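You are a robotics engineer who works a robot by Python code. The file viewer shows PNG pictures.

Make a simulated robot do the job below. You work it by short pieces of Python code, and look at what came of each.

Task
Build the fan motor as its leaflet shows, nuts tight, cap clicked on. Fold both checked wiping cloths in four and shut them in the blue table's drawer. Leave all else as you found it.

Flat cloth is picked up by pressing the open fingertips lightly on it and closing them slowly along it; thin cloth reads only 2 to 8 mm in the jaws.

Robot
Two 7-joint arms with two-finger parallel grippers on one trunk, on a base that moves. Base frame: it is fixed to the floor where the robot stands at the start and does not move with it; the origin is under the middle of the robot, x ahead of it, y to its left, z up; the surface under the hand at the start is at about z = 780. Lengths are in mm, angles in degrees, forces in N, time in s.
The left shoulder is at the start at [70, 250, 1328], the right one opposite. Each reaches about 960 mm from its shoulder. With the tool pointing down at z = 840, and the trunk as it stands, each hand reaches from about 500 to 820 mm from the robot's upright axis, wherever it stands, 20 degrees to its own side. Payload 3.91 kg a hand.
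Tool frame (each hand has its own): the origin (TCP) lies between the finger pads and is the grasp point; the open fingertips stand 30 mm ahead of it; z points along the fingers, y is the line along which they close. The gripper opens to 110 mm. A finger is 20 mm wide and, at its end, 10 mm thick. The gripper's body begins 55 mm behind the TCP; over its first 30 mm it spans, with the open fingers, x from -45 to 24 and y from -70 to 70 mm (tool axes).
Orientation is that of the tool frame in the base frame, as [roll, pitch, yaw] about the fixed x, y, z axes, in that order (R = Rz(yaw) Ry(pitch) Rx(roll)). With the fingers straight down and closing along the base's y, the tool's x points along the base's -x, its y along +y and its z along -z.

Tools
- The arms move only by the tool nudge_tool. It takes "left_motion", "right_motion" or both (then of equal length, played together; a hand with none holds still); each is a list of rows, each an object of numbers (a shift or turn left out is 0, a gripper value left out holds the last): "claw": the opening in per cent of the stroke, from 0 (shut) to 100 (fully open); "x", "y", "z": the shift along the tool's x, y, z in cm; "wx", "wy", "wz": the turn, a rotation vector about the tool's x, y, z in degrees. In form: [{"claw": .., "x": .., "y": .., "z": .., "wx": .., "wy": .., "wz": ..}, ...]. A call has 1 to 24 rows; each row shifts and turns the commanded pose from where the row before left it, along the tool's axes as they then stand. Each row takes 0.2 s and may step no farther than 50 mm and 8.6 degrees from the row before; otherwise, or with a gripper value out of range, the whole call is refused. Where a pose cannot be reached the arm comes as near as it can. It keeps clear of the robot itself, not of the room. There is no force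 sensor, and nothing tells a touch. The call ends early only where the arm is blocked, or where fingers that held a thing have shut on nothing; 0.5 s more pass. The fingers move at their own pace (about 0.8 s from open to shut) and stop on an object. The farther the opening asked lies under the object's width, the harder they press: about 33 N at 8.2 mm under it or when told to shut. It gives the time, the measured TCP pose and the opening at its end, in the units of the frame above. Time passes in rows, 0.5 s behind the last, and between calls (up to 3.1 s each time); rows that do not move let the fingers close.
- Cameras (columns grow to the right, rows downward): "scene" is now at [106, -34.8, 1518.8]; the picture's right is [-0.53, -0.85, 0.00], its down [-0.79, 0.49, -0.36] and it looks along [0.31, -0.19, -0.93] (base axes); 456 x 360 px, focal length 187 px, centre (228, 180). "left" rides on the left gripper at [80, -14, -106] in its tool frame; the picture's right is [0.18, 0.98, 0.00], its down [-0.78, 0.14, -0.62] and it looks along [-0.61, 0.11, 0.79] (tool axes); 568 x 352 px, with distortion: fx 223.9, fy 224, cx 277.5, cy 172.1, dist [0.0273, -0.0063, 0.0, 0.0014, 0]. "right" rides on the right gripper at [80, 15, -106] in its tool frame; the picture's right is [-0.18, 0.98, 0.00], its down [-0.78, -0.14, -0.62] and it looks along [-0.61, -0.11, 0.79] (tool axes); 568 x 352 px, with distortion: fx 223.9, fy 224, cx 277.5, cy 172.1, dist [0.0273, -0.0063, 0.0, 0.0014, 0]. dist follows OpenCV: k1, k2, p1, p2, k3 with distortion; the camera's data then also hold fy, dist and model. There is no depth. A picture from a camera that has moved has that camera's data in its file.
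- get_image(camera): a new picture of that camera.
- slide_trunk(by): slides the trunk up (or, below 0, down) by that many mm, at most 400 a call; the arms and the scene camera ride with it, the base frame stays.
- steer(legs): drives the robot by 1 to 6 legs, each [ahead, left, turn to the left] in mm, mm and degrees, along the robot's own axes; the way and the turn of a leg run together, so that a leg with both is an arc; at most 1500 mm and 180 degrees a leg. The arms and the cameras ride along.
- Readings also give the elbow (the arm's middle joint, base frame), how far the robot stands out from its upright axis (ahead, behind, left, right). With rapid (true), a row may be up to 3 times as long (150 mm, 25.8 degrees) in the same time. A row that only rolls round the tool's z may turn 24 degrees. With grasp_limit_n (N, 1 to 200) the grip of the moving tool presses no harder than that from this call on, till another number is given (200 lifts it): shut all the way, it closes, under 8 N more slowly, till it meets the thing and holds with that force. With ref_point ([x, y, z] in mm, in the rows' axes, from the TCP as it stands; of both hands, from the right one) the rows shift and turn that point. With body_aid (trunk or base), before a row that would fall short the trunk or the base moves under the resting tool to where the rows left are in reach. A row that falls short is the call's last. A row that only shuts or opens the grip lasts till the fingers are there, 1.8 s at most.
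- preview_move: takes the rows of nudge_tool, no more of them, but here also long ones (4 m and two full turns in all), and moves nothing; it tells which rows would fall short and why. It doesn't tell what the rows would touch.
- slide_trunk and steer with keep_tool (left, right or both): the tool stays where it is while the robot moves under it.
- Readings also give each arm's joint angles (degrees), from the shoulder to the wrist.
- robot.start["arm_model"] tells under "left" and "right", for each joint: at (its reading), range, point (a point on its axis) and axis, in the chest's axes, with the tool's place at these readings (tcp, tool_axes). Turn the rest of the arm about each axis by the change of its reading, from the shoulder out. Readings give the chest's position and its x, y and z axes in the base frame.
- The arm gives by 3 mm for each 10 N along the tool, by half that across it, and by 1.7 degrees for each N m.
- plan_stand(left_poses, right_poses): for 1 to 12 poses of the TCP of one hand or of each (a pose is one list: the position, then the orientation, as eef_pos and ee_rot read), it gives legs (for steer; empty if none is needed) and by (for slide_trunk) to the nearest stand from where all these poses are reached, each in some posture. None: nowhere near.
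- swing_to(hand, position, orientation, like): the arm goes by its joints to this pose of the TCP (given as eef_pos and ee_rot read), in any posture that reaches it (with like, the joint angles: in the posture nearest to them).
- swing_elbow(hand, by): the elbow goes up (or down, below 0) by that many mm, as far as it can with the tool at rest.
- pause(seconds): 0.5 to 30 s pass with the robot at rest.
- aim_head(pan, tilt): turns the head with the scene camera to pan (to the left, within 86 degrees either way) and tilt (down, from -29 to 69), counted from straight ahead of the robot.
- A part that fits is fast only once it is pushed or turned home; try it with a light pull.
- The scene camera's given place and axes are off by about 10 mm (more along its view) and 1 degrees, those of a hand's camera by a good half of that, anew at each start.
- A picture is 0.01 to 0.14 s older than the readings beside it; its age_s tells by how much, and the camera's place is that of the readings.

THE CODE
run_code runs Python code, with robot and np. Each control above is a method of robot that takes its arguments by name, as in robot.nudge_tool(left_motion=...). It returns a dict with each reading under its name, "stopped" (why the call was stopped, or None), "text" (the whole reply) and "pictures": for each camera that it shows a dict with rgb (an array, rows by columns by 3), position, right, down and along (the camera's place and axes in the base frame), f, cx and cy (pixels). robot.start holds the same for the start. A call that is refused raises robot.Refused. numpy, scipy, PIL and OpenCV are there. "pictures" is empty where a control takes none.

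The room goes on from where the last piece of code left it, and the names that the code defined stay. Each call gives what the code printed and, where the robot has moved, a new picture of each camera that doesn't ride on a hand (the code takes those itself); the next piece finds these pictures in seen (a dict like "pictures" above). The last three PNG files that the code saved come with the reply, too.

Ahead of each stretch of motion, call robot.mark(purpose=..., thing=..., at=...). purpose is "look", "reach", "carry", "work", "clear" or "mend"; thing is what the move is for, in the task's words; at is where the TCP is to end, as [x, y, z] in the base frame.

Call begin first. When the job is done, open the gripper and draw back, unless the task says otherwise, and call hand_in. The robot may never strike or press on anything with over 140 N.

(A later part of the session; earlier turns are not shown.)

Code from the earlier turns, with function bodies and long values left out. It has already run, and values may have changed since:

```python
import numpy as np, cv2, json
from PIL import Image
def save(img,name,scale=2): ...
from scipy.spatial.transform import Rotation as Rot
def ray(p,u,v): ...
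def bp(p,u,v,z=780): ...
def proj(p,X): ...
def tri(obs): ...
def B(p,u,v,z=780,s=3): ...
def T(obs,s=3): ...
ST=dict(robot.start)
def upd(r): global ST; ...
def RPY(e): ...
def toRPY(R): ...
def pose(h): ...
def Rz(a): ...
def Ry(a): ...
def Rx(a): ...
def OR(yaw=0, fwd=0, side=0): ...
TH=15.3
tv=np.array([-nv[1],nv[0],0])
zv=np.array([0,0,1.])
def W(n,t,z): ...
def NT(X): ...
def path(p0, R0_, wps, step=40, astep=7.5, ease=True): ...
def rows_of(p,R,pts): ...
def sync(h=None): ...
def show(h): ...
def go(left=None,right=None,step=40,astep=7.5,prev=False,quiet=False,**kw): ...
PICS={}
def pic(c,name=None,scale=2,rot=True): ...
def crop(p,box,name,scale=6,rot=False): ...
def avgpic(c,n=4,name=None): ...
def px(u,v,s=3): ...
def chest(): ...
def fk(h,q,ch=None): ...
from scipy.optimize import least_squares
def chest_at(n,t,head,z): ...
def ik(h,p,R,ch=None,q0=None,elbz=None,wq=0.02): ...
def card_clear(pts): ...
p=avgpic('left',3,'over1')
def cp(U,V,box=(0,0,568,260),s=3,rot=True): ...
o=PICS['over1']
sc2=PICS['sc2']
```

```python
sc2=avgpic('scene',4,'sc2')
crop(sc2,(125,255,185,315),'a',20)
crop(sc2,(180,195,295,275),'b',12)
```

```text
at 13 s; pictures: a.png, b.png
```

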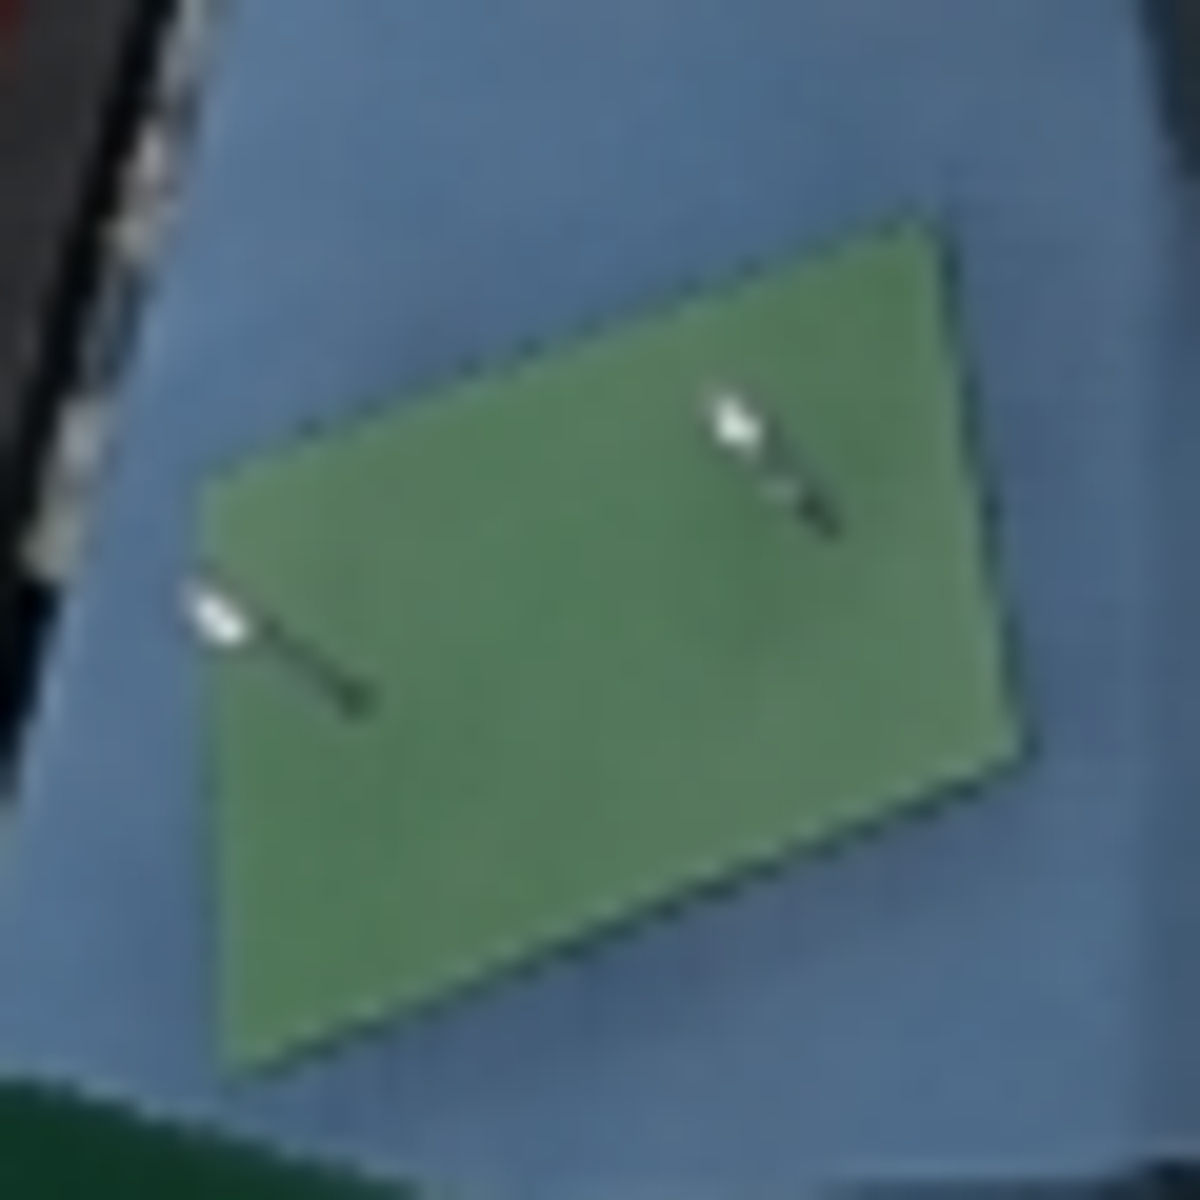

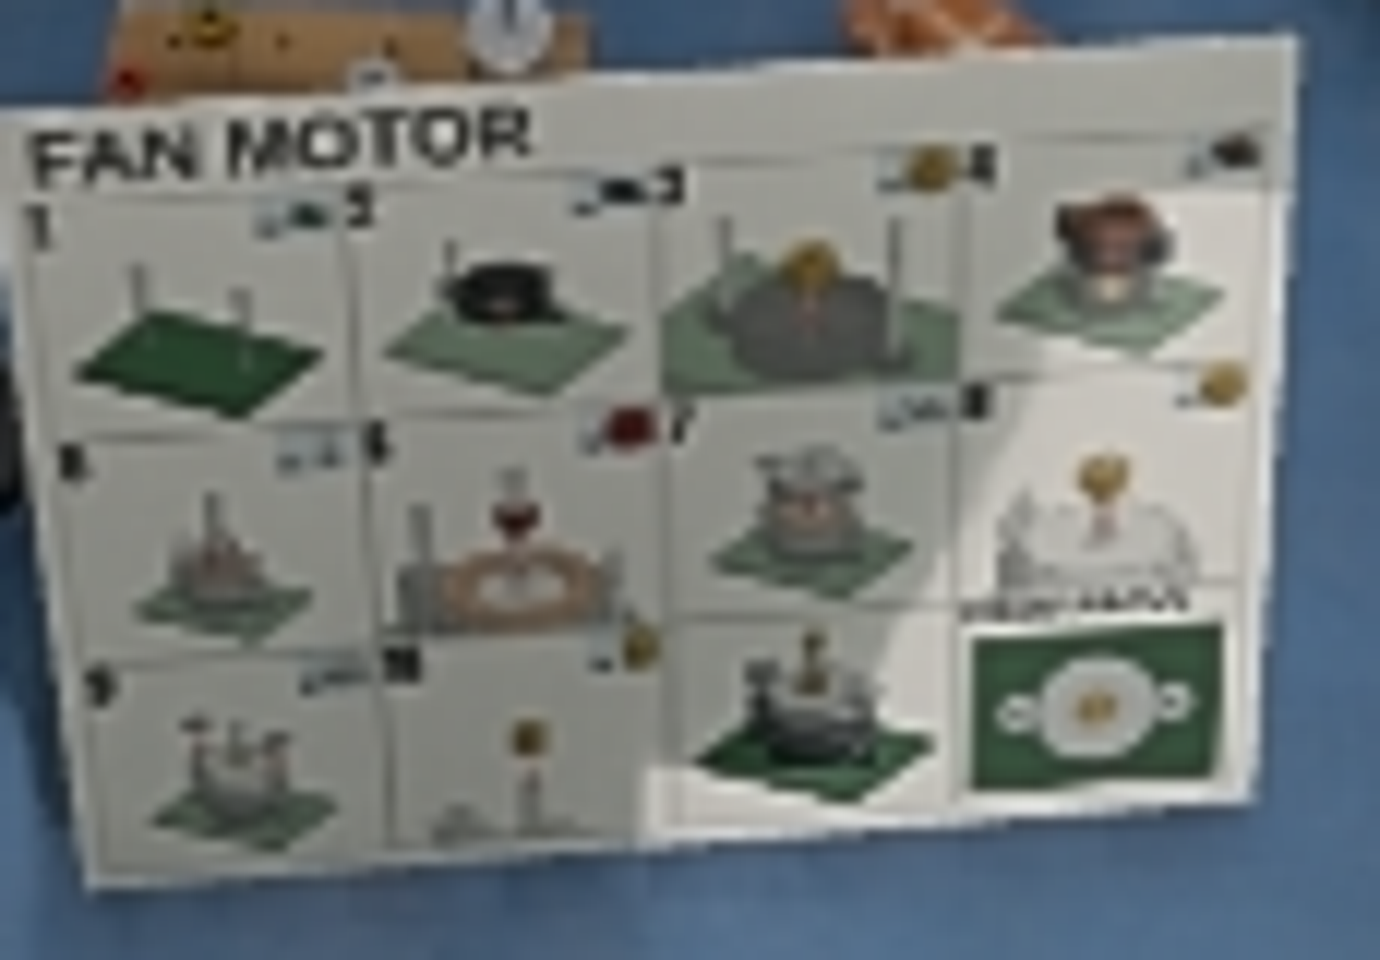

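```python
bx=(125,255,185,315)
for b,t_ in[((360,700),(195,595)),((825,525),(715,400))]:
    F=bp(sc2,*cp(*b,bx,20,False),790);d=ray(sc2,*cp(*t_,bx,20,False));c=sc2['position']
    s=((F-c)[:2]@d[:2])/(d[:2]@d[:2]);print(NT(F),NT(c+s*d))
for q_ in[(205,485),(935,210),(1025,760),(230,1078)]: print(NT(bp(sc2,*cp(*q_,bx,20,False),790)))
ch=chest_at(20,-90,TH-20,1430)
for nm,X,yw in[('jig',(358,266,820),TH-71),('jighi',(358,266,980),TH-71),('stator',(418,-405,830),TH-30),('bushA',(784,117,830),TH-30),('cap',(703,-12,830),TH-30),('rotor',(755,-17,850),TH-30),('front',(720,266,815),TH-100),('rear',(590,210,812),TH)]:
    for ez in(1150,1270):
        q,e,pts=ik('left',W(*X),OR(yw),ch,q0=[0,50,-20,100,50,-70,30],elbz=ez)
        print(nm,q.round(),round(e,1),NT(pts[3]),round(card_clear(pts)))
```

```text
[348.  308.8 790. ] [346.1 309.9 874.3]
[374.7 222.1 790. ] [374.5 222.3 873.1]
[389.4 350.6 790. ]
[435.8 208.9 790. ]
[330.1 175.7 790. ]
[285.9 317.1 790. ]
jig [-41.  30.   9. 109.  30. -69. -49.] 0.0 [  39.3  385.8 1156. ] 253
jig [-32.  66. -29. 109.  35. -47. -10.] 0.0 [ 220.1  488.5 1272.2] 253
jighi [  90.  102. -147.  132.   44.  -51.   -4.] 0.3 [ 236.9  518.3 1413. ] 281
jighi [  90.  102. -147.  132.   44.  -51.   -4.] 0.1 [ 237.2  518.3 1413. ] 281
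stator [ 42. -11. -83.  50.  43. -73.  56.] 0.0 [ 381.   -57.6 1143.2] 172
stator [  64.  -18. -131.   50.   90.  -50.   67.] 0.0 [ 434.3 -119.7 1255.8] 165
bushA [ 38.  26. -28.  39.  38. -72. -14.] 0.0 [ 447.5  197.9 1152.2] 57
bushA [  59.   34. -103.   39.   98.  -51.   -5.] 0.1 [ 513.4  221.  1250.9] 119
cap [ 36.  28. -53.  60.  48. -72.  13.] 0.0 [ 437.8  213.2 1147.3] 34
cap [  61.   32. -107.   60.   83.  -50.   24.] 0.0 [ 521.   205.8 1258.1] 86
rotor [ 39.  22. -41.  49.  41. -75.   3.] 0.0 [ 451.3  164.8 1149.3] 58
rotor [  62.   28. -103.   49.   88.  -54.   14.] 0.0 [ 525.8  177.2 1256.9] 120
front [ 23.  41. -26.  52.  50. -69. -89.] 0.0 [ 383.8  316.4 1152.5] 141
front [ 48.  52. -91.  52.  91. -47. -80.] 0.1 [ 456.6  340.3 1254.8] 160
rear [  3.  47. -26.  82.  46. -69.  32.] 0.0 [ 295.9  380.1 1149.7] 76
rear [ 35.  61. -83.  82.  65. -47.  49.] 0.0 [ 402.6  400.3 1258.8] 76
at 13 s; pictures: none, as the robot has not moved
```

```python
robot.mark(purpose='reach',thing='rear end bell',at=list(W(590,210,812)))
tgt=W(25,-45,0);cur=ST['robot x, y, heading']
upd(robot.steer(legs=[[tgt[0]-cur[0],tgt[1]-cur[1],-5]],keep_tool='left'));print(ST['stopped'],ST['robot x, y, heading'],ST['chest position']);sync();show('left');show('right')
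o2=avgpic('left',3,'over2')
go(left=[(W(610,245,1105),OR(TH,0),100),(W(595,245,1000),OR(TH,0),100)])
p=avgpic('left',3,'rb1');crop(p,(0,0,568,260),'a',3,True)
```

```text
None [32.5, -34.9, -5.1] [39.1, -36.1, 1408.0]
left pos [ 597.7  276.4 1124.7] NT [ 649.5  108.9 1124.7] rpy [-179.9, -0.1, -174.6] w 110.0 | meas-cmd [0. 0. 0.] [0. 0. 0.] q [67.5, 64.2, -76.0, 108.7, 78.8, -86.8, 54.2] elb [336.0, 542.9, 1339.0]
right pos [ 409.  -477.4  902.2] NT [ 268.5 -568.4  902.2] rpy [-179.9, -0.3, 175.3] w 110.0 | meas-cmd [0. 0. 0.] [0. 0. 0.] q [-4.0, 49.2, -18.0, 107.4, 44.3, -85.0, 24.6] elb [56.9, -587.1, 1142.0]
left pos [ 509.4  393.7 1000.3] NT [ 595.2  245.3 1000.3] rpy [-179.8, -0.2, -164.6] w 100.0 | meas-cmd [0.1 0.4 0.3] [-0.2  0.1  0.1] q [50.6, 79.2, -80.4, 109.8, 72.5, -65.2, 54.2] elb [235.1, 589.1, 1351.1]
at 17 s; pictures: scene, a.png
```

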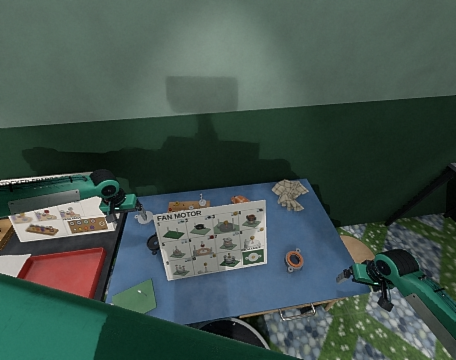

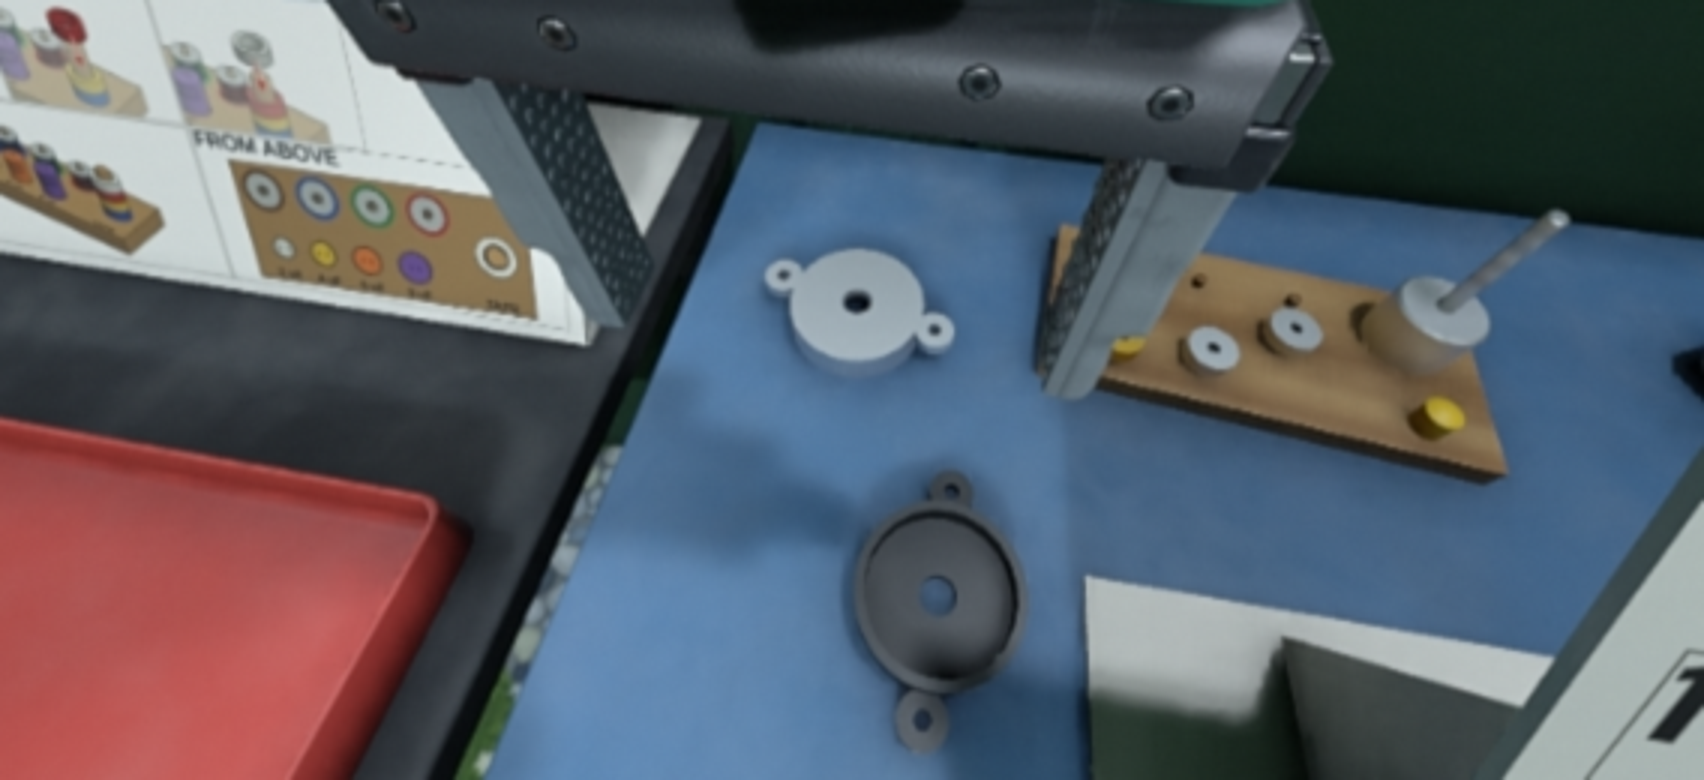

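```python
from scipy.ndimage import map_coordinates, gaussian_filter
def camM(p): return np.stack([p['right'],p['down'],p['along']],1)
# nominal mounts
def mount_from(p,pos,R): return R.T@(p['position']-pos),R.T@camM(p)
upd(robot.get_image(camera='left'))
for h in('left','right'):
    r=robot.get_image(camera=h);upd(r);print(mount_from(r['pictures'][h],*pose(h)))
```

```text
(array([  80.15645289,  -14.38470103, -105.77127888]), array([[ 1.77535011e-01, -7.74947538e-01, -6.06564341e-01],
       [ 9.84087379e-01,  1.39783577e-01,  1.09434523e-01],
       [-1.53724232e-05, -6.16400515e-01,  7.87510295e-01]]))
(array([  79.92402077,   14.27530205, -106.23345356]), array([[-0.17869232, -0.77542437, -0.60551683],
       [ 0.98395147, -0.1415168 , -0.10904841],
       [-0.00107023, -0.6152783 ,  0.78832579]]))
at 17 s; pictures: none, as the robot has not moved
```

```python
p=PICS['rb1']
crop(p,(170,110,250,210),'a',12,True)
crop(p,(340,135,440,240),'b',12,True)
crop(p,(210,0,300,110),'c',11,True)
```

```text
at 17 s; pictures: a.png, b.png, c.png
```

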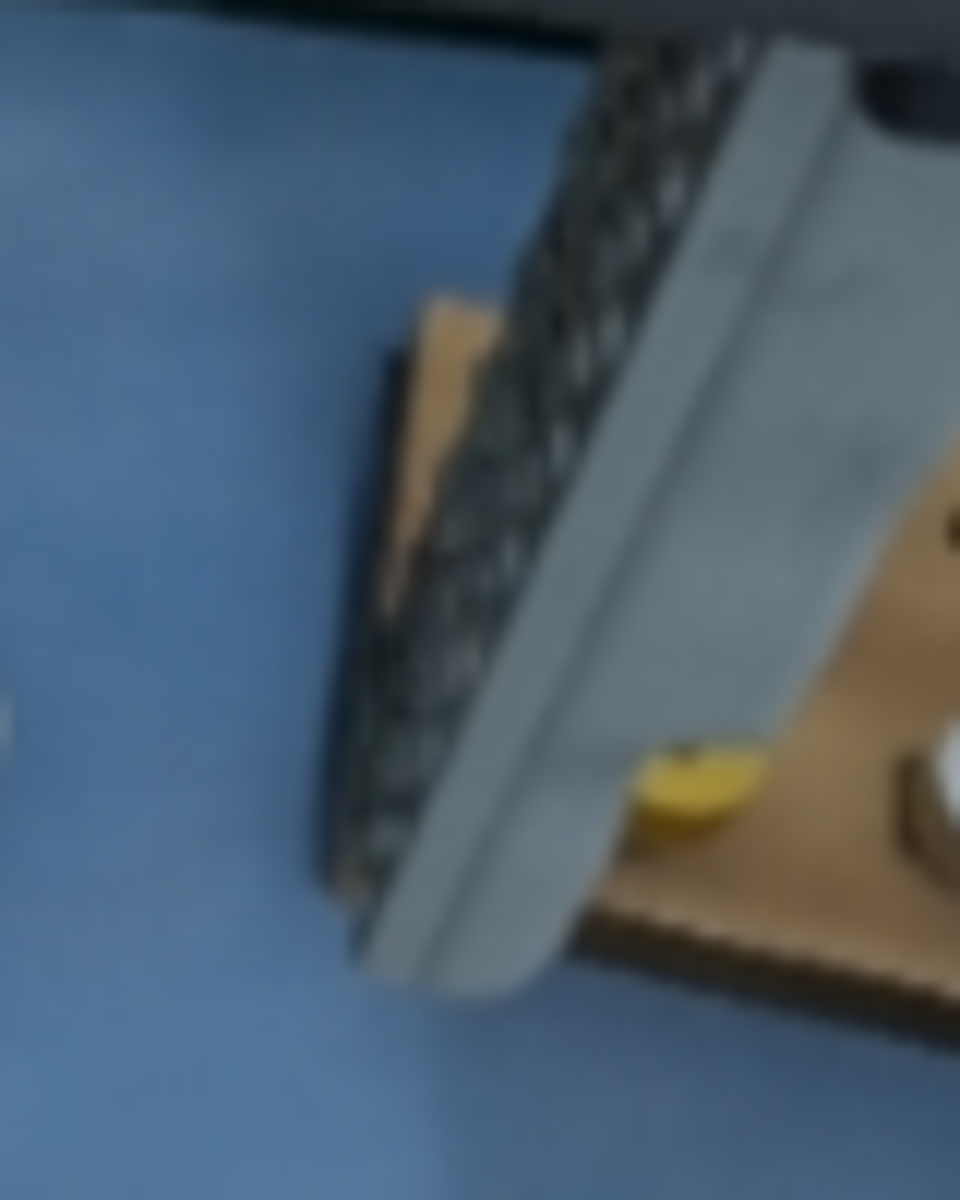

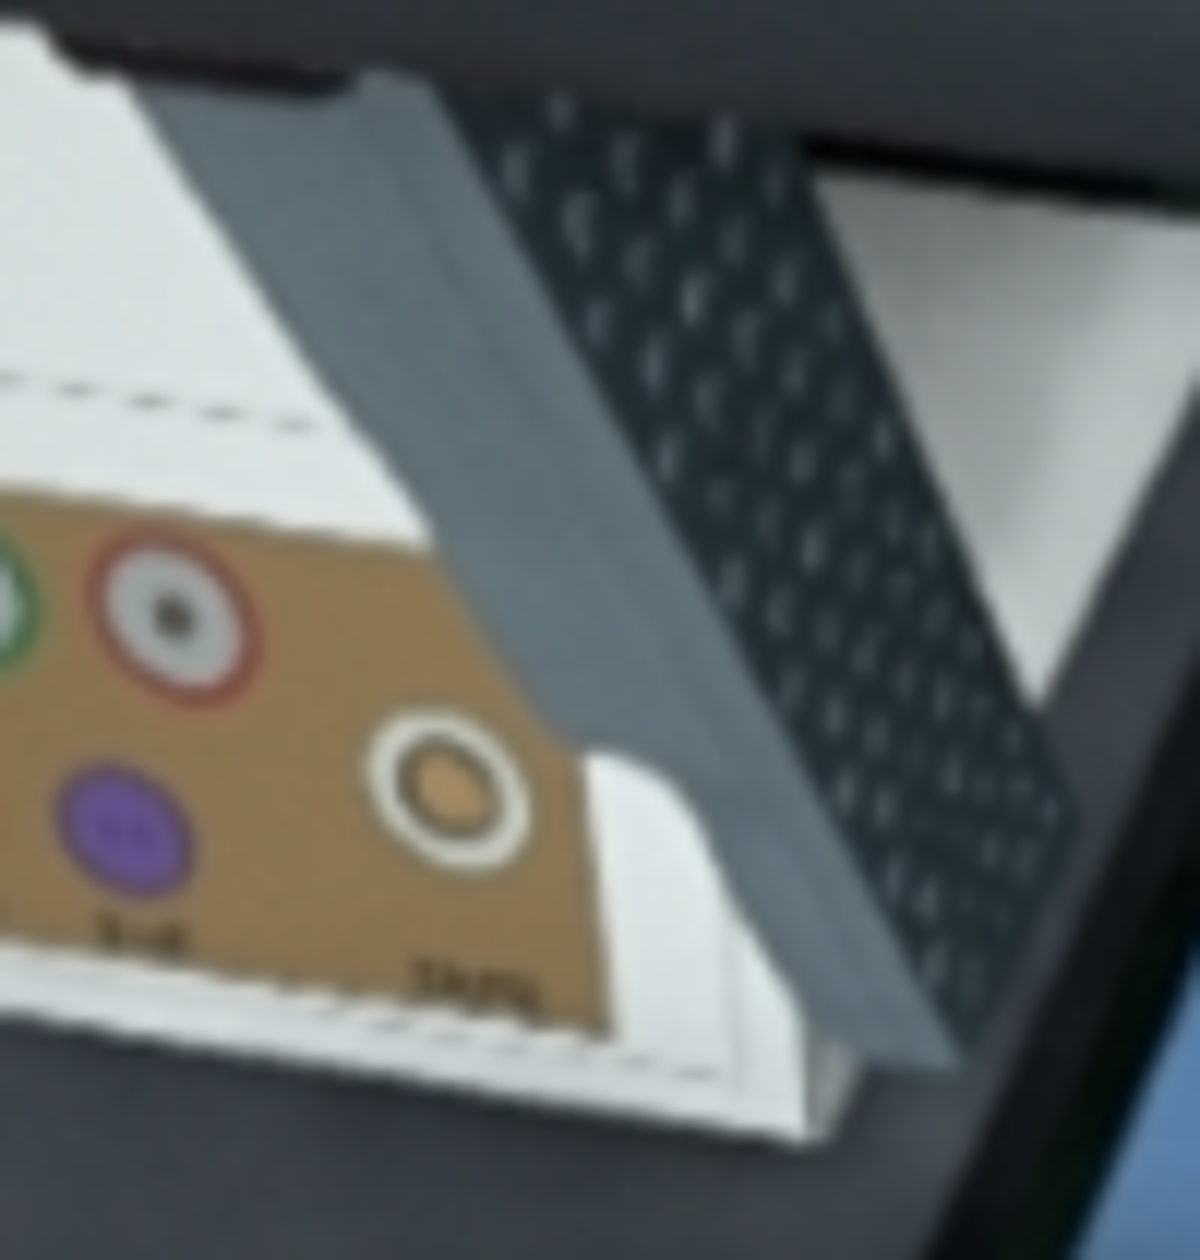

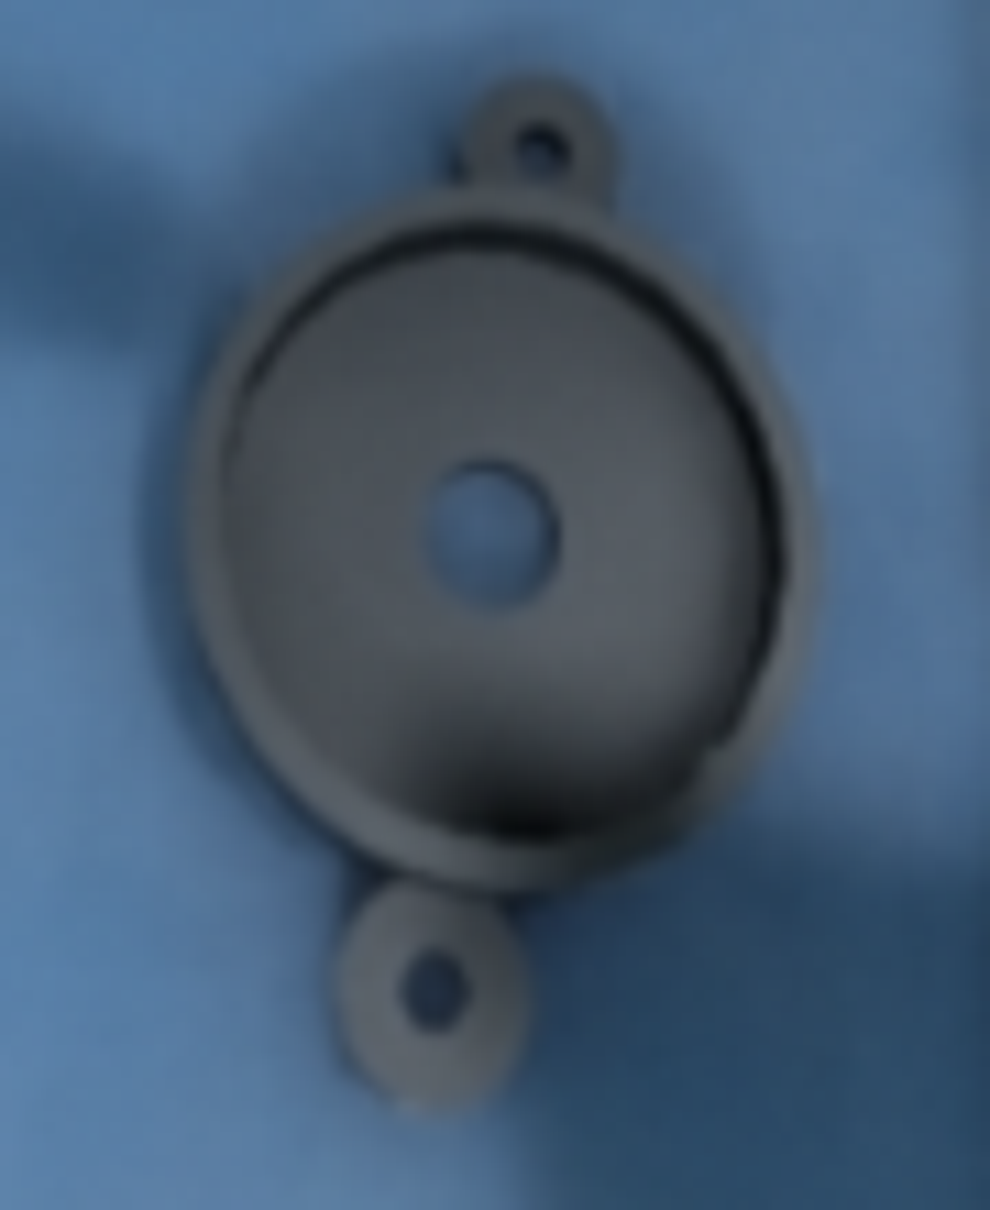

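```python
def orth(M):
    U,_,Vt=np.linalg.svd(M);return U@Vt
def nomM(sg):
    a=np.radians(10.25)*sg;b=np.radians(38.0)
    r=np.array([np.sin(a),np.cos(a),0]);f=np.array([-np.cos(a),np.sin(a),0])
    al=f*np.sin(b)+zv*np.cos(b);d=np.cross(al,r)
    return np.stack([r,d,al],1)
NOM={'left':(np.array([80.,-14.4,-106.]),nomM(1)),'right':(np.array([80.,14.4,-106.]),nomM(-1))}
print(NOM['left'][1])
CAL={'left':np.zeros(6),'right':np.zeros(6)}
INTR=dict(f=223.9,fy=224.0,cx=277.5,cy=172.1,dist=np.array([0.0273,-0.0063,0,0.0014,0]))
def tcam(h,cal=None):
    cal=CAL[h] if cal is None else cal
    t,M=NOM[h];M=Rot.from_rotvec(np.radians(cal[3:])).as_matrix()@M
    return dict(INTR,position=t+cal[:3],right=M[:,0],down=M[:,1],along=M[:,2])
def toolpose(p,h='left'):
    t,M=NOM[h];R=orth(camM(p))@M.T
    return p['position']-R@t,R
def wcam(p,h='left',cal=None):
    pos,R=toolpose(p,h);c=tcam(h,cal)
    return dict(INTR,position=pos+R@c['position'],right=R@c['right'],down=R@c['down'],along=R@c['along'],rgb=p['rgb'])
tc=tcam('left')
for nm,uv,X in[('Lnear',cp(962,1068,(340,135,440,240),12),(10,50,30)),('Lfar',cp(1083,815,(340,135,440,240),12),(-10,50,30)),('Rnear',cp(358,975,(170,110,250,210),12),(10,-50,30))]:
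    print(nm,uv,proj(tc,X),bp(tc,*uv,30))
a=PICS['over2'];b=PICS['rb1'];a1=PICS['over1']
crop(a,(0,0,568,260),'a',3,True)
for n,(A_,B_) in dict(front=((616,480),(857,301)),fe1=((550,465),(784,274)),fe2=((683,496),(935,330)),rear=((682,741),(937,595)),re1=((697,645),(950,490)),nutA=((905,476),(1213,347)),nutB=((970,445),(1295,328)),cap=((1070,506),(1443,412)),r3=((1119,543),(1506,471)),r1=((799,371),(1060,226)),foot=((804,697),(1086,576)),tBL=((538,299),(757,122))).items():
    X,res=tri([(a1,*cp(*A_)),(b,*cp(*B_))]);print(n,NT(X),res)
```

```text
[[ 0.17794355 -0.77543465 -0.60583595]
 [ 0.9840407   0.14022143  0.10955299]
 [ 0.         -0.61566148  0.78801075]]
Lnear (359.2916666666667, 150.45833333333331) [[350.62386782 142.77694408]] [ 5.09659825 58.42310104 30.        ]
Lfar (349.2083333333333, 171.54166666666669) [[340.54277123 165.56262626]] [-14.24784682  58.47836224  30.        ]
Rnear (219.625, 128.20833333333331) [[204.31979261 118.96420357]] [  5.12277093 -40.12767085  30.        ]
front [729.3 276.7 788.4] [array([-0.1, -0.1]), array([0.1, 0.1])]
fe1 [738.8 322.  790.6] [array([-0. , -0.1]), array([0., 0.])]
fe2 [718.6 230.6 788.1] [array([-0.2, -0.3]), array([0.2, 0.3])]
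rear [590.5 212.5 766.6] [array([-0.2, -0.6]), array([0.3, 0.7])]
re1 [637.  211.5 771.5] [array([0., 0.]), array([-0. , -0.1])]
nutA [728.   85.7 799.2] [array([-0.2, -0.4]), array([0.3, 0.4])]
nutB [749.2  41.1 798.4] [array([-0.4, -0.5]), array([0.5, 0.7])]
cap [709.1 -17.6 801.1] [array([-0.2, -0.3]), array([0.3, 0.4])]
r3 [691.2 -48.8 786.2] [array([-0.2, -0.4]), array([0.4, 0.5])]
r1 [813.1 161.9 783.4] [array([-0.2, -0.3]), array([0.2, 0.3])]
foot [610.4 145.7 769.9] [array([-0.2, -0.6]), array([0.3, 0.7])]
tBL [886.9 383.5 770.8] [array([0.1, 0.1]), array([-0.1, -0.1])]
at 17 s; pictures: a.png
```

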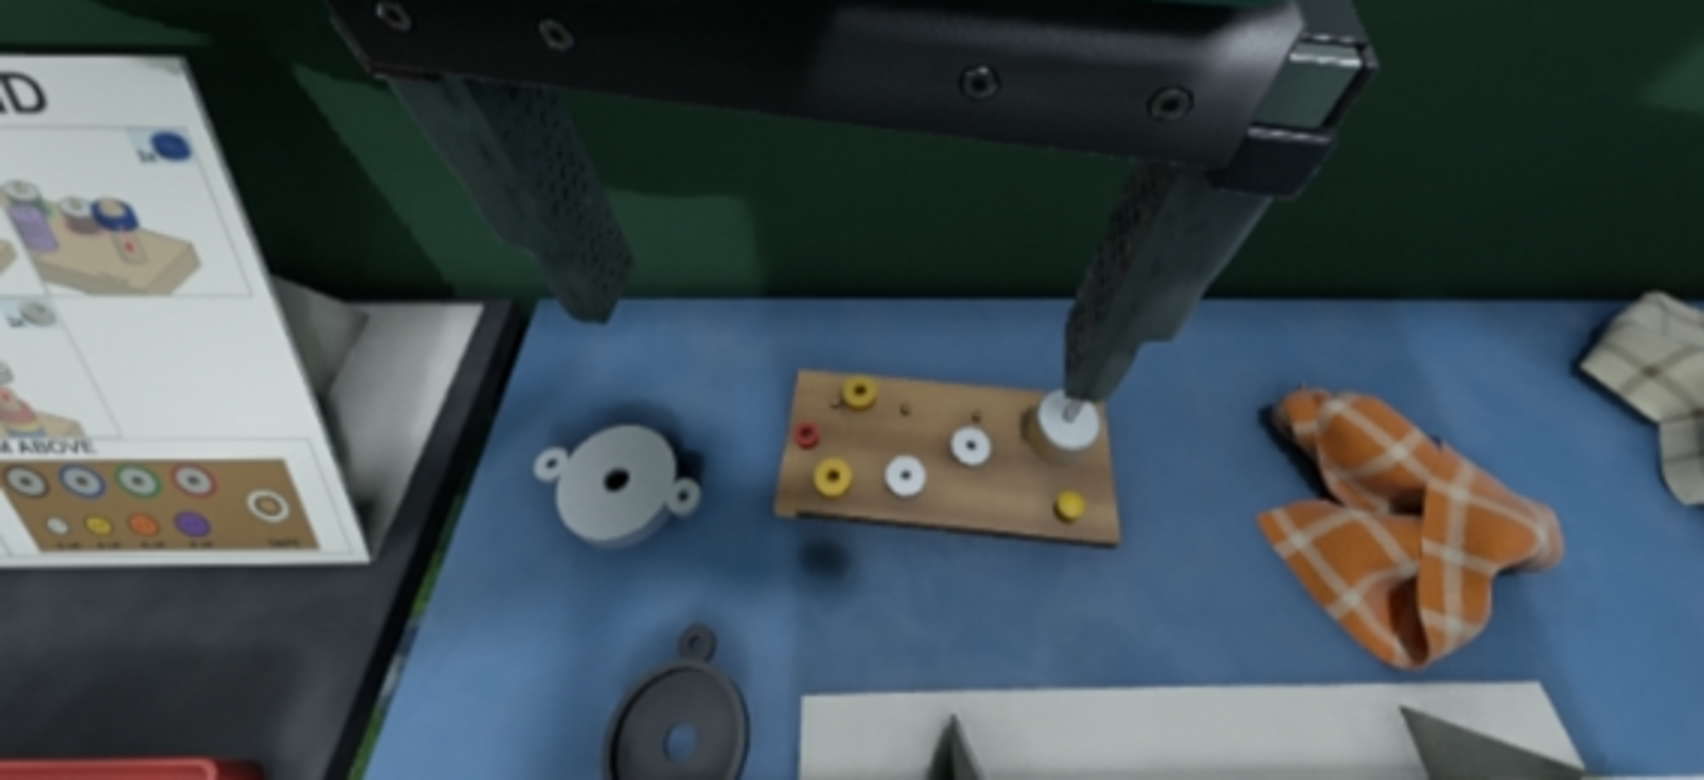

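```python
def snap(img,pts,nrm,half=3.0,sig=0.6,pol=0):
    # subpixel edge along normals; returns points and strengths
    I=[gaussian_filter(img[...,k].astype(float),sig) for k in range(3)]
    s=np.arange(-half-1,half+1.001,0.1)
    xy=pts[:,None,:]+s[None,:,None]*nrm[:,None,:]
    V=np.stack([map_coordinates(J,[xy[...,1],xy[...,0]],order=3,mode='nearest') for J in I],-1)
    D=np.gradient(V,0.1,axis=1)
    G=np.linalg.norm(D,axis=-1)
    if pol: G=G*(np.sign(D.sum(-1))==pol)
    G[:,:10]=0;G[:,-10:]=0
    k=G.argmax(1);g=G.max(1)
    g=np.where((k<=10)|(k>=len(s)-11),0,g)
    return pts+s[k][:,None]*nrm,g
def snapline(img,a,b,n=25,half=2.0,pol=0):
    a=np.array(a);b=np.array(b);pts=a+(b-a)*np.linspace(0,1,n)[:,None];d=(b-a)/np.linalg.norm(b-a)
    q,g=snap(img,pts,np.tile([-d[1],d[0]],(n,1)),half,pol=pol);return q[g>2]
def overlay(p,box,name,sets,scale=10,rot=True):
    im=np.array(Image.fromarray(p['rgb']).crop(box).resize(((box[2]-box[0])*scale,(box[3]-box[1])*scale),Image.BICUBIC))
    cols=[(255,0,0),(0,255,0),(255,255,0),(0,255,255),(255,0,255),(255,128,0)]
    for i,S_ in enumerate(sets):
        for u,v in np.atleast_2d(S_):
            if abs(u)<3000 and abs(v)<3000: cv2.circle(im,(int(round((u-box[0]+.5)*scale-.5)),int(round((v-box[1]+.5)*scale-.5))),2,cols[i%6],-1)
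    im=Image.fromarray(im)
    (im.rotate(180) if rot else im).save(name+'.png')
bL=(340,135,440,240);bR=(170,110,250,210)
img=PICS['rb1']['rgb']
FL=[]  # (points2d, A3, B3)
FL.append((snapline(img,cp(940,1020,bL,12),cp(460,125,bL,12)),(10,50,30),(10,50,-40)))
FL.append((snapline(img,cp(1030,680,bL,12),cp(825,215,bL,12)),(-10,50,30),(-10,50,-40)))
FL.append((snapline(img,cp(1065,860,bL,12),cp(985,1025,bL,12),n=10,half=1.5),(10,50,30),(-10,50,30)))
FL.append((snapline(img,cp(375,925,bR,12),cp(745,90,bR,12)),(10,-50,30),(10,-50,-40)))
FL.append((snapline(img,cp(420,540,bR,12),cp(580,110,bR,12)),(-10,-50,30),(-10,-50,-40)))
FL.append((snapline(img,cp(385,985,bR,12),cp(490,995,bR,12),n=8,half=1.5),(10,-50,30),(10,-60,30)))
FL.append((snapline(img,cp(935,1066,bL,12),cp(880,1062,bL,12),n=5,half=1.5),(10,50,30),(10,60,30)))
BODY=snapline(img,cp(780,114),cp(1110,152),n=30,half=3)
def line_res(c,uv,A,B_):
    A=np.array(A,float);B_=np.array(B_,float);nn=np.cross(A-c['position'],B_-c['position']);nn/=np.linalg.norm(nn)
    return np.array([ray(c,*q)@nn for q in uv])*224
def f(x):
    c=tcam('left',x[:6])
    r=[line_res(c,*l) for l in FL]+[line_res(c,BODY,(x[6],0,-55),(x[6],50,-55))]
    return np.concatenate(r+[x[:3]/5*.3,x[3:6]/.5*.3])
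s=least_squares(f,np.r_[np.zeros(6),24],loss='soft_l1',f_scale=.3);print(s.x.round(2))
c=tcam('left',s.x[:6])
for l in FL: print(line_res(c,*l).round(1))
overlay(PICS['rb1'],(160,100,450,250),'a',[l[0] for l in FL]+[BODY],5)
```

```text
[ 6.3  -8.7  -2.66  0.13 -0.09  0.37 24.85]
[0.5 0.2 0.5 0.3 0.5 0.5 0.2 0.4 0.4 0.3 0.3 0.2 0.3 0.2 0.2 0.2 0.2 0.2
 0.1 0.2 0.2 0.2 0.  0.1 0.1]
[-0.5 -0.5 -0.4 -0.5 -0.5 -0.6 -0.5 -0.5 -0.4 -0.5 -0.6 -0.6 -0.6 -0.6
 -0.6 -0.5 -0.6 -0.6 -0.6 -0.7 -0.5 -0.6 -0.7 -0.6 -0.6]
[ 0.1  0.1  0.   0.1  0.2  0.3  0.1  0.1  0.1 -0.1]
[-0.  -0.2 -0.  -0.3 -0.1  0.1 -0.2  0.1 -0.  -0.1  0.1 -0.3 -0.1  0.1
 -0.1 -0.2  0.1  0.  -0.2 -0.1  0.   0.1 -0.2 -0.1 -0.1]
[ 0.2  0.2 -0.1 -0.3  0.1  0.3  0.4  0.  -0.5  0.3  0.4  0.5  0.4  0.3
 -0.  -0.1  0.4  0.4  0.5  0.4  0.2 -0.1 -0.2  0.4]
[ 0.  -0.1  0.1  0.2  0.3  0.1 -0.  -0.4]
[0.5 0.5 0.3 0.2 0.3]
at 17 s; pictures: a.png
```

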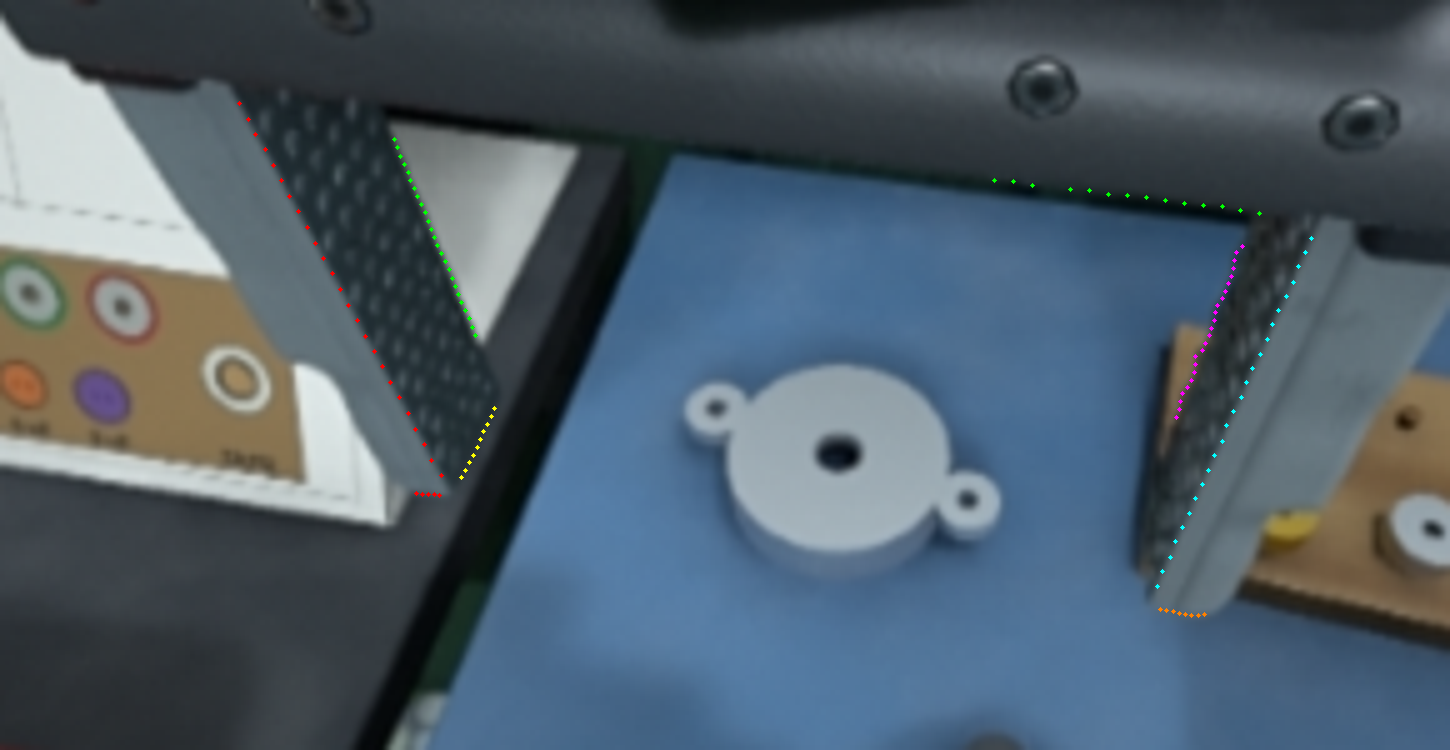

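```python
CAL['left']=s.x[:6].copy()
b=wcam(PICS['rb1']);a1=wcam(PICS['over1']);bc=(210,0,300,110)
e1=bp(b,*cp(543,150,bc,11),778);e2=bp(b,*cp(436,990,bc,11),778);cc=bp(b,*cp(492,535,bc,11),776)
print(NT(e1),NT(e2),NT(cc),np.linalg.norm(e1-e2))
yaw=np.degrees(np.arctan2(*(e1-e2)[1::-1]));print(yaw)
mid=(e1+e2)/2
go(left=[(np.r_[mid[:2]+12*tv[:2],885],OR(yaw),96)])
p=avgpic('left',3,'rb2');crop(p,(0,0,568,260),'a',3,True)
```

```text
[629.8 200.6 778. ] [535.5 203.3 778. ] [582.3 202.1 776. ] 94.2619856241258
13.684718576473019
left pos [505.4 359.4 885. ] NT [582.3 213.3 885. ] rpy [-179.8, 0.0, -166.2] w 96.0 | meas-cmd [-0.1 -0.7  0. ] [-0.2 -0.   0.1] q [45.0, 68.2, -86.8, 100.4, 63.5, -55.6, 58.7] elb [276.0, 561.0, 1291.0]
at 18 s; pictures: scene, a.png
```

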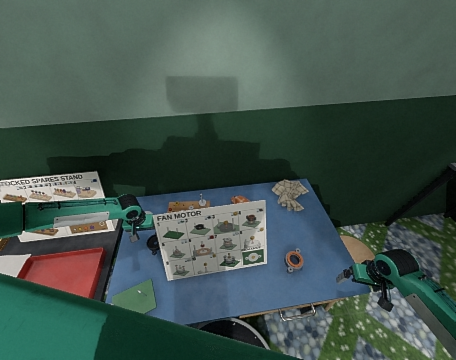

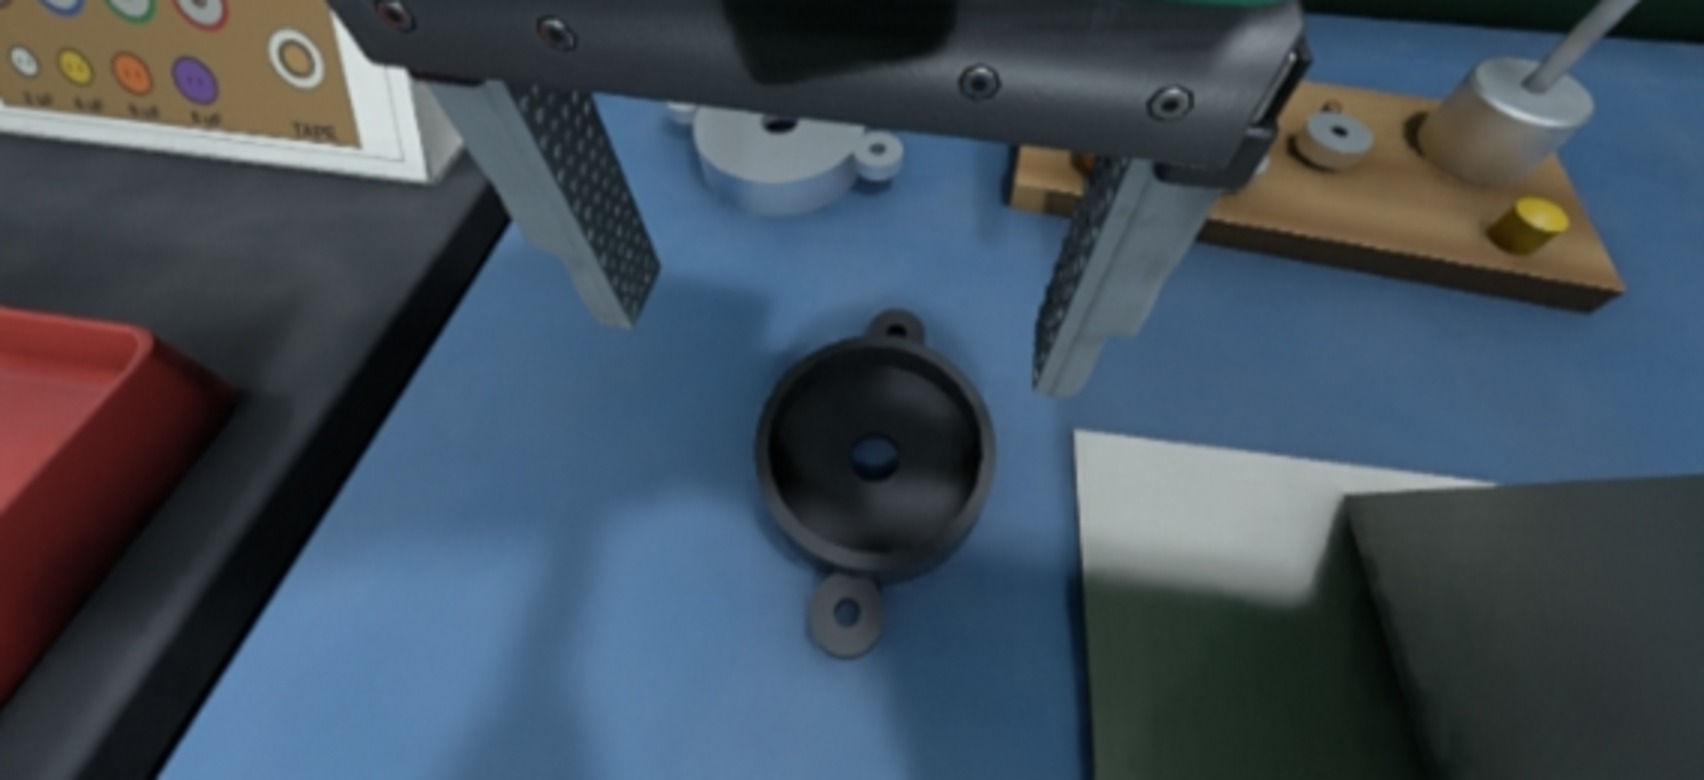

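```python
c3=wcam(PICS['rb2']);b=wcam(PICS['rb1']);a1=wcam(PICS['over1'])
for n,(A_,B_,C_) in dict(fe2=((683,496),(935,330),(878,149)),re1=((697,645),(950,490),(897,330)),re2=(None,(923,720),(847,611)),nutB=((970,445),(1295,328),(1338,132)),cap=((1070,506),(1443,412),(1542,213)),r3=((1119,543),(1506,471),(1625,291)),r3b=(None,(1486,485),(1591,313)),foot=((804,697),(1086,576),(1075,429)),gus=(None,(1285,638),(1344,496))).items():
    X,res=tri([(c,*cp(*q)) for c,q in zip((a1,b,c3),(A_,B_,C_)) if q is not None]);print(n,NT(X),res)
def circ3(C,r,n=48,a0=0,a1=360,ax=None):
    a=np.radians(np.linspace(a0,a1,n,endpoint=False))
    if ax is None: e1=np.array([1.,0,0]);e2=np.array([0,1.,0])
    else:
        ax=np.array(ax,float);ax/=np.linalg.norm(ax);e1=np.array([1.,0,0])-ax[0]*ax;e1/=np.linalg.norm(e1);e2=np.cross(ax,e1)
    return np.array(C,float)+r*(np.outer(np.cos(a),e1)+np.outer(np.sin(a),e2))
def snapcirc(c,C,r,n=48,half=2.0,pol=0,arcs=((0,360),),gmin=3,img=None):
    out=[]
    for a0,a1 in arcs:
        m=max(3,int(n*(a1-a0)/360))
        q=proj(c,circ3(C,r,m,a0,a1));q2=proj(c,circ3(C,r,m,a0+.5,a1+.5));qo=proj(c,circ3(C,r*1.01,m,a0,a1))
        t=q2-q;nr=np.stack([t[:,1],-t[:,0]],1);nr/=np.linalg.norm(nr,axis=1)[:,None];nr*=np.sign(((qo-q)*nr).sum(1))[:,None]
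        ok=(q[:,0]>3)&(q[:,0]<564)&(q[:,1]>3)&(q[:,1]<348)
        if ok.sum()==0: continue
        e,g=snap(c['rgb'] if img is None else img,q[ok],nr[ok],half,pol=pol);out.append(e[g>gmin])
    return np.concatenate(out) if out else np.zeros((0,2))
def rays(c,uv):
    K=np.array([[c['f'],0,c['cx']],[0,c['fy'],c['cy']],[0,0,1.]])
    xy=cv2.undistortPoints(np.array(uv,float).reshape(-1,1,2),K,np.array(c['dist']))[:,0]
    return xy[:,:1]*c['right']+xy[:,1:]*c['down']+c['along']
def circ_res(c,d,C,r):
    t=(C[2]-c['position'][2])/d[:,2];X=c['position']+t[:,None]*d
    return (np.linalg.norm(X[:,:2]-C[:2],axis=1)-r)*224/np.abs(t)
def fitcirc(cams,C,r,fixz=False,fixr=False,it=3,half=2.0,**kw):
    C=np.array(C,float)
    for k in range(it):
        E=[snapcirc(c,C,r,half=half if k==0 else min(half,1.2),**kw) for c in cams]
        D=[rays(c,e) if len(e) else np.zeros((0,3)) for c,e in zip(cams,E)]
        x0=np.r_[C,r]
        def f(x): return np.concatenate([circ_res(c,d,x[:3],x[3]) for c,d in zip(cams,D)]+[(x-x0)*np.array([1e-3,1e-3,100 if fixz else 1e-3,100 if fixr else 1e-3])])
        s=least_squares(f,x0,loss='soft_l1',f_scale=.25);C=s.x[:3];r=s.x[3]
    return C,r,float(np.sqrt(np.mean(s.fun[:-4]**2))),E
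X,_=tri([(b,*cp(923,720)),(c3,*cp(847,611))])
C,r,e,E=fitcirc([b,c3],X,11,arcs=((60,330),));print('ear',NT(C),r,e);Ea=E[1]
C2,r,e,E=fitcirc([b,c3],X,3.8,half=1.5);print('earhole',NT(C2),r,e);Eb=E[1]
C3,r,e,E=fitcirc([b,c3],W(582,202,792),36,half=3);print('rim',NT(C3),r,e);Ec=E[1]
overlay(c3,(220,20,340,170),'a',[Ea,Eb,Ec],8)
```

```text
fe2 [710.4 219.7 795.6] [array([-0.2, -0.3]), array([0.1, 0.5]), array([ 0.1, -0.2])]
re1 [629.3 201.2 781.1] [array([ 0.2, -0. ]), array([-0.4,  0.3]), array([ 0.2, -0.5])]
re2 [534.9 203.5 781.3] [array([ 0.2, -0.2]), array([-0.4,  0.3])]
nutB [739.4  31.5 805.5] [array([-0.7, -0.8]), array([-0.1,  0.5]), array([1.4, 0.4])]
cap [698.8 -26.  809.1] [array([-0.4, -0.6]), array([-0.7,  0.2]), array([2. , 0.6])]
r3 [681.3 -57.8 792.5] [array([-0.7, -0.8]), array([-0.5, -0.2]), array([2.4, 1.4])]
r3b [679.  -57.4 779.2] [array([-0.6, -0.3]), array([0.8, 0.3])]
foot [603.1 136.2 776. ] [array([-0.4, -0.7]), array([0.2, 0.5]), array([0.5, 0.4])]
gus [592.7  51.6 776.2] [array([-0.1, -0.1]), array([0.2, 0.1])]
ear [535.6 204.7 772. ] 11.752145605757455 0.4500718592509963
earhole [535.  203.9 778.7] 3.71807602157585 0.27351252065635545
rim [576.6 204.3 806.2] 33.293578907519056 0.5860435326091789
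at 18 s; pictures: a.png
```

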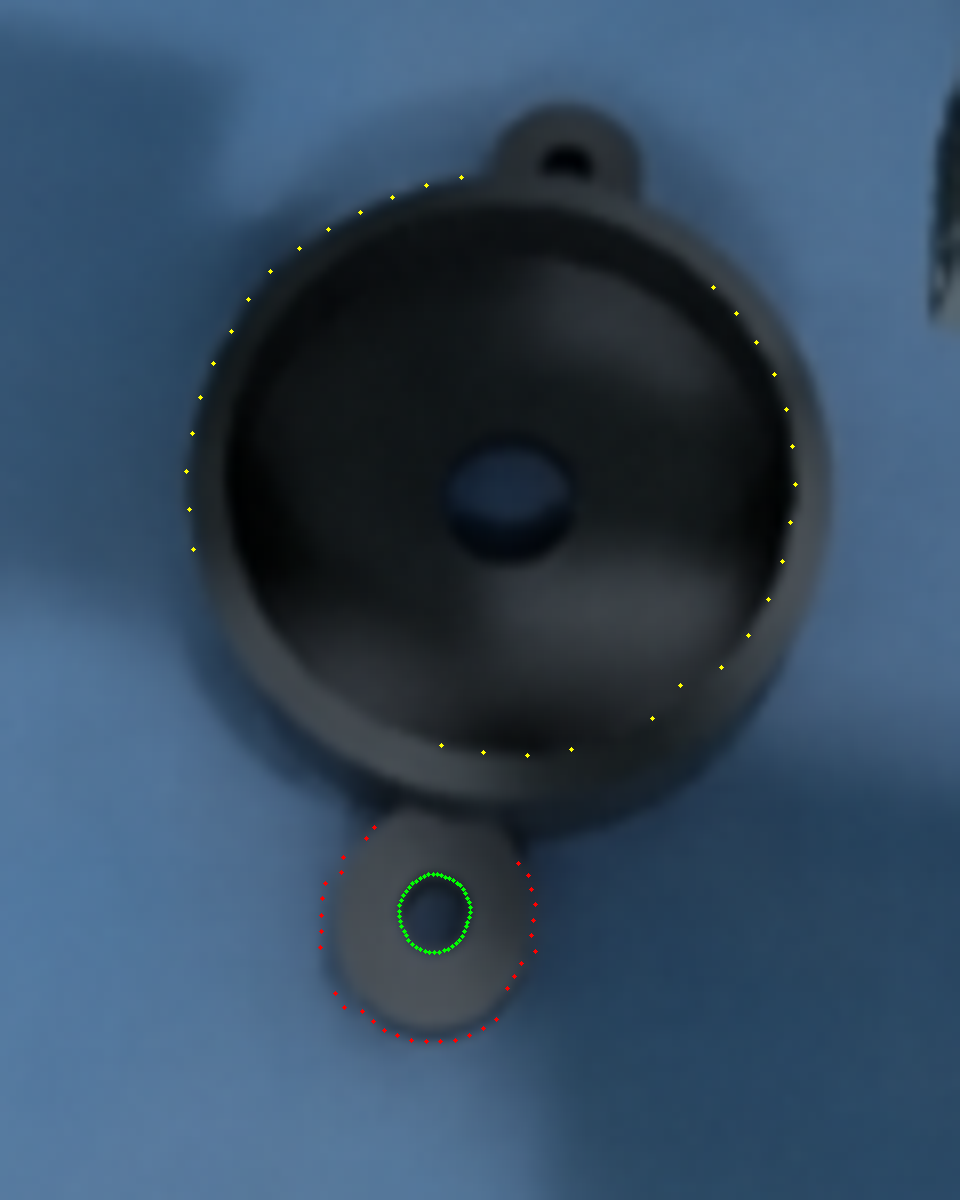

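```python
e1=W(629.3,201.2,781);e2=W(534.9,203.6,781);mid=(e1+e2)/2;yaw=np.degrees(np.arctan2(*(e1-e2)[1::-1]))
go(left=[(np.r_[mid[:2],835],OR(yaw),92),(np.r_[mid[:2],808.5],OR(yaw),92,15)])
p=avgpic('left',3,'rb3');crop(p,(150,40,450,260),'a',5,True)
```

```text
left pos [508.  348.3 811.2] NT [581.9 201.9 811.2] rpy [179.9, 0.1, -166.2] w 92.0 | meas-cmd [-0.1 -0.5  2.7] [ 0.1 -0.1 -0. ] q [41.4, 60.3, -89.2, 89.8, 61.0, -49.8, 58.9] elb [297.9, 532.0, 1247.9]
at 19 s; pictures: scene, a.png
```

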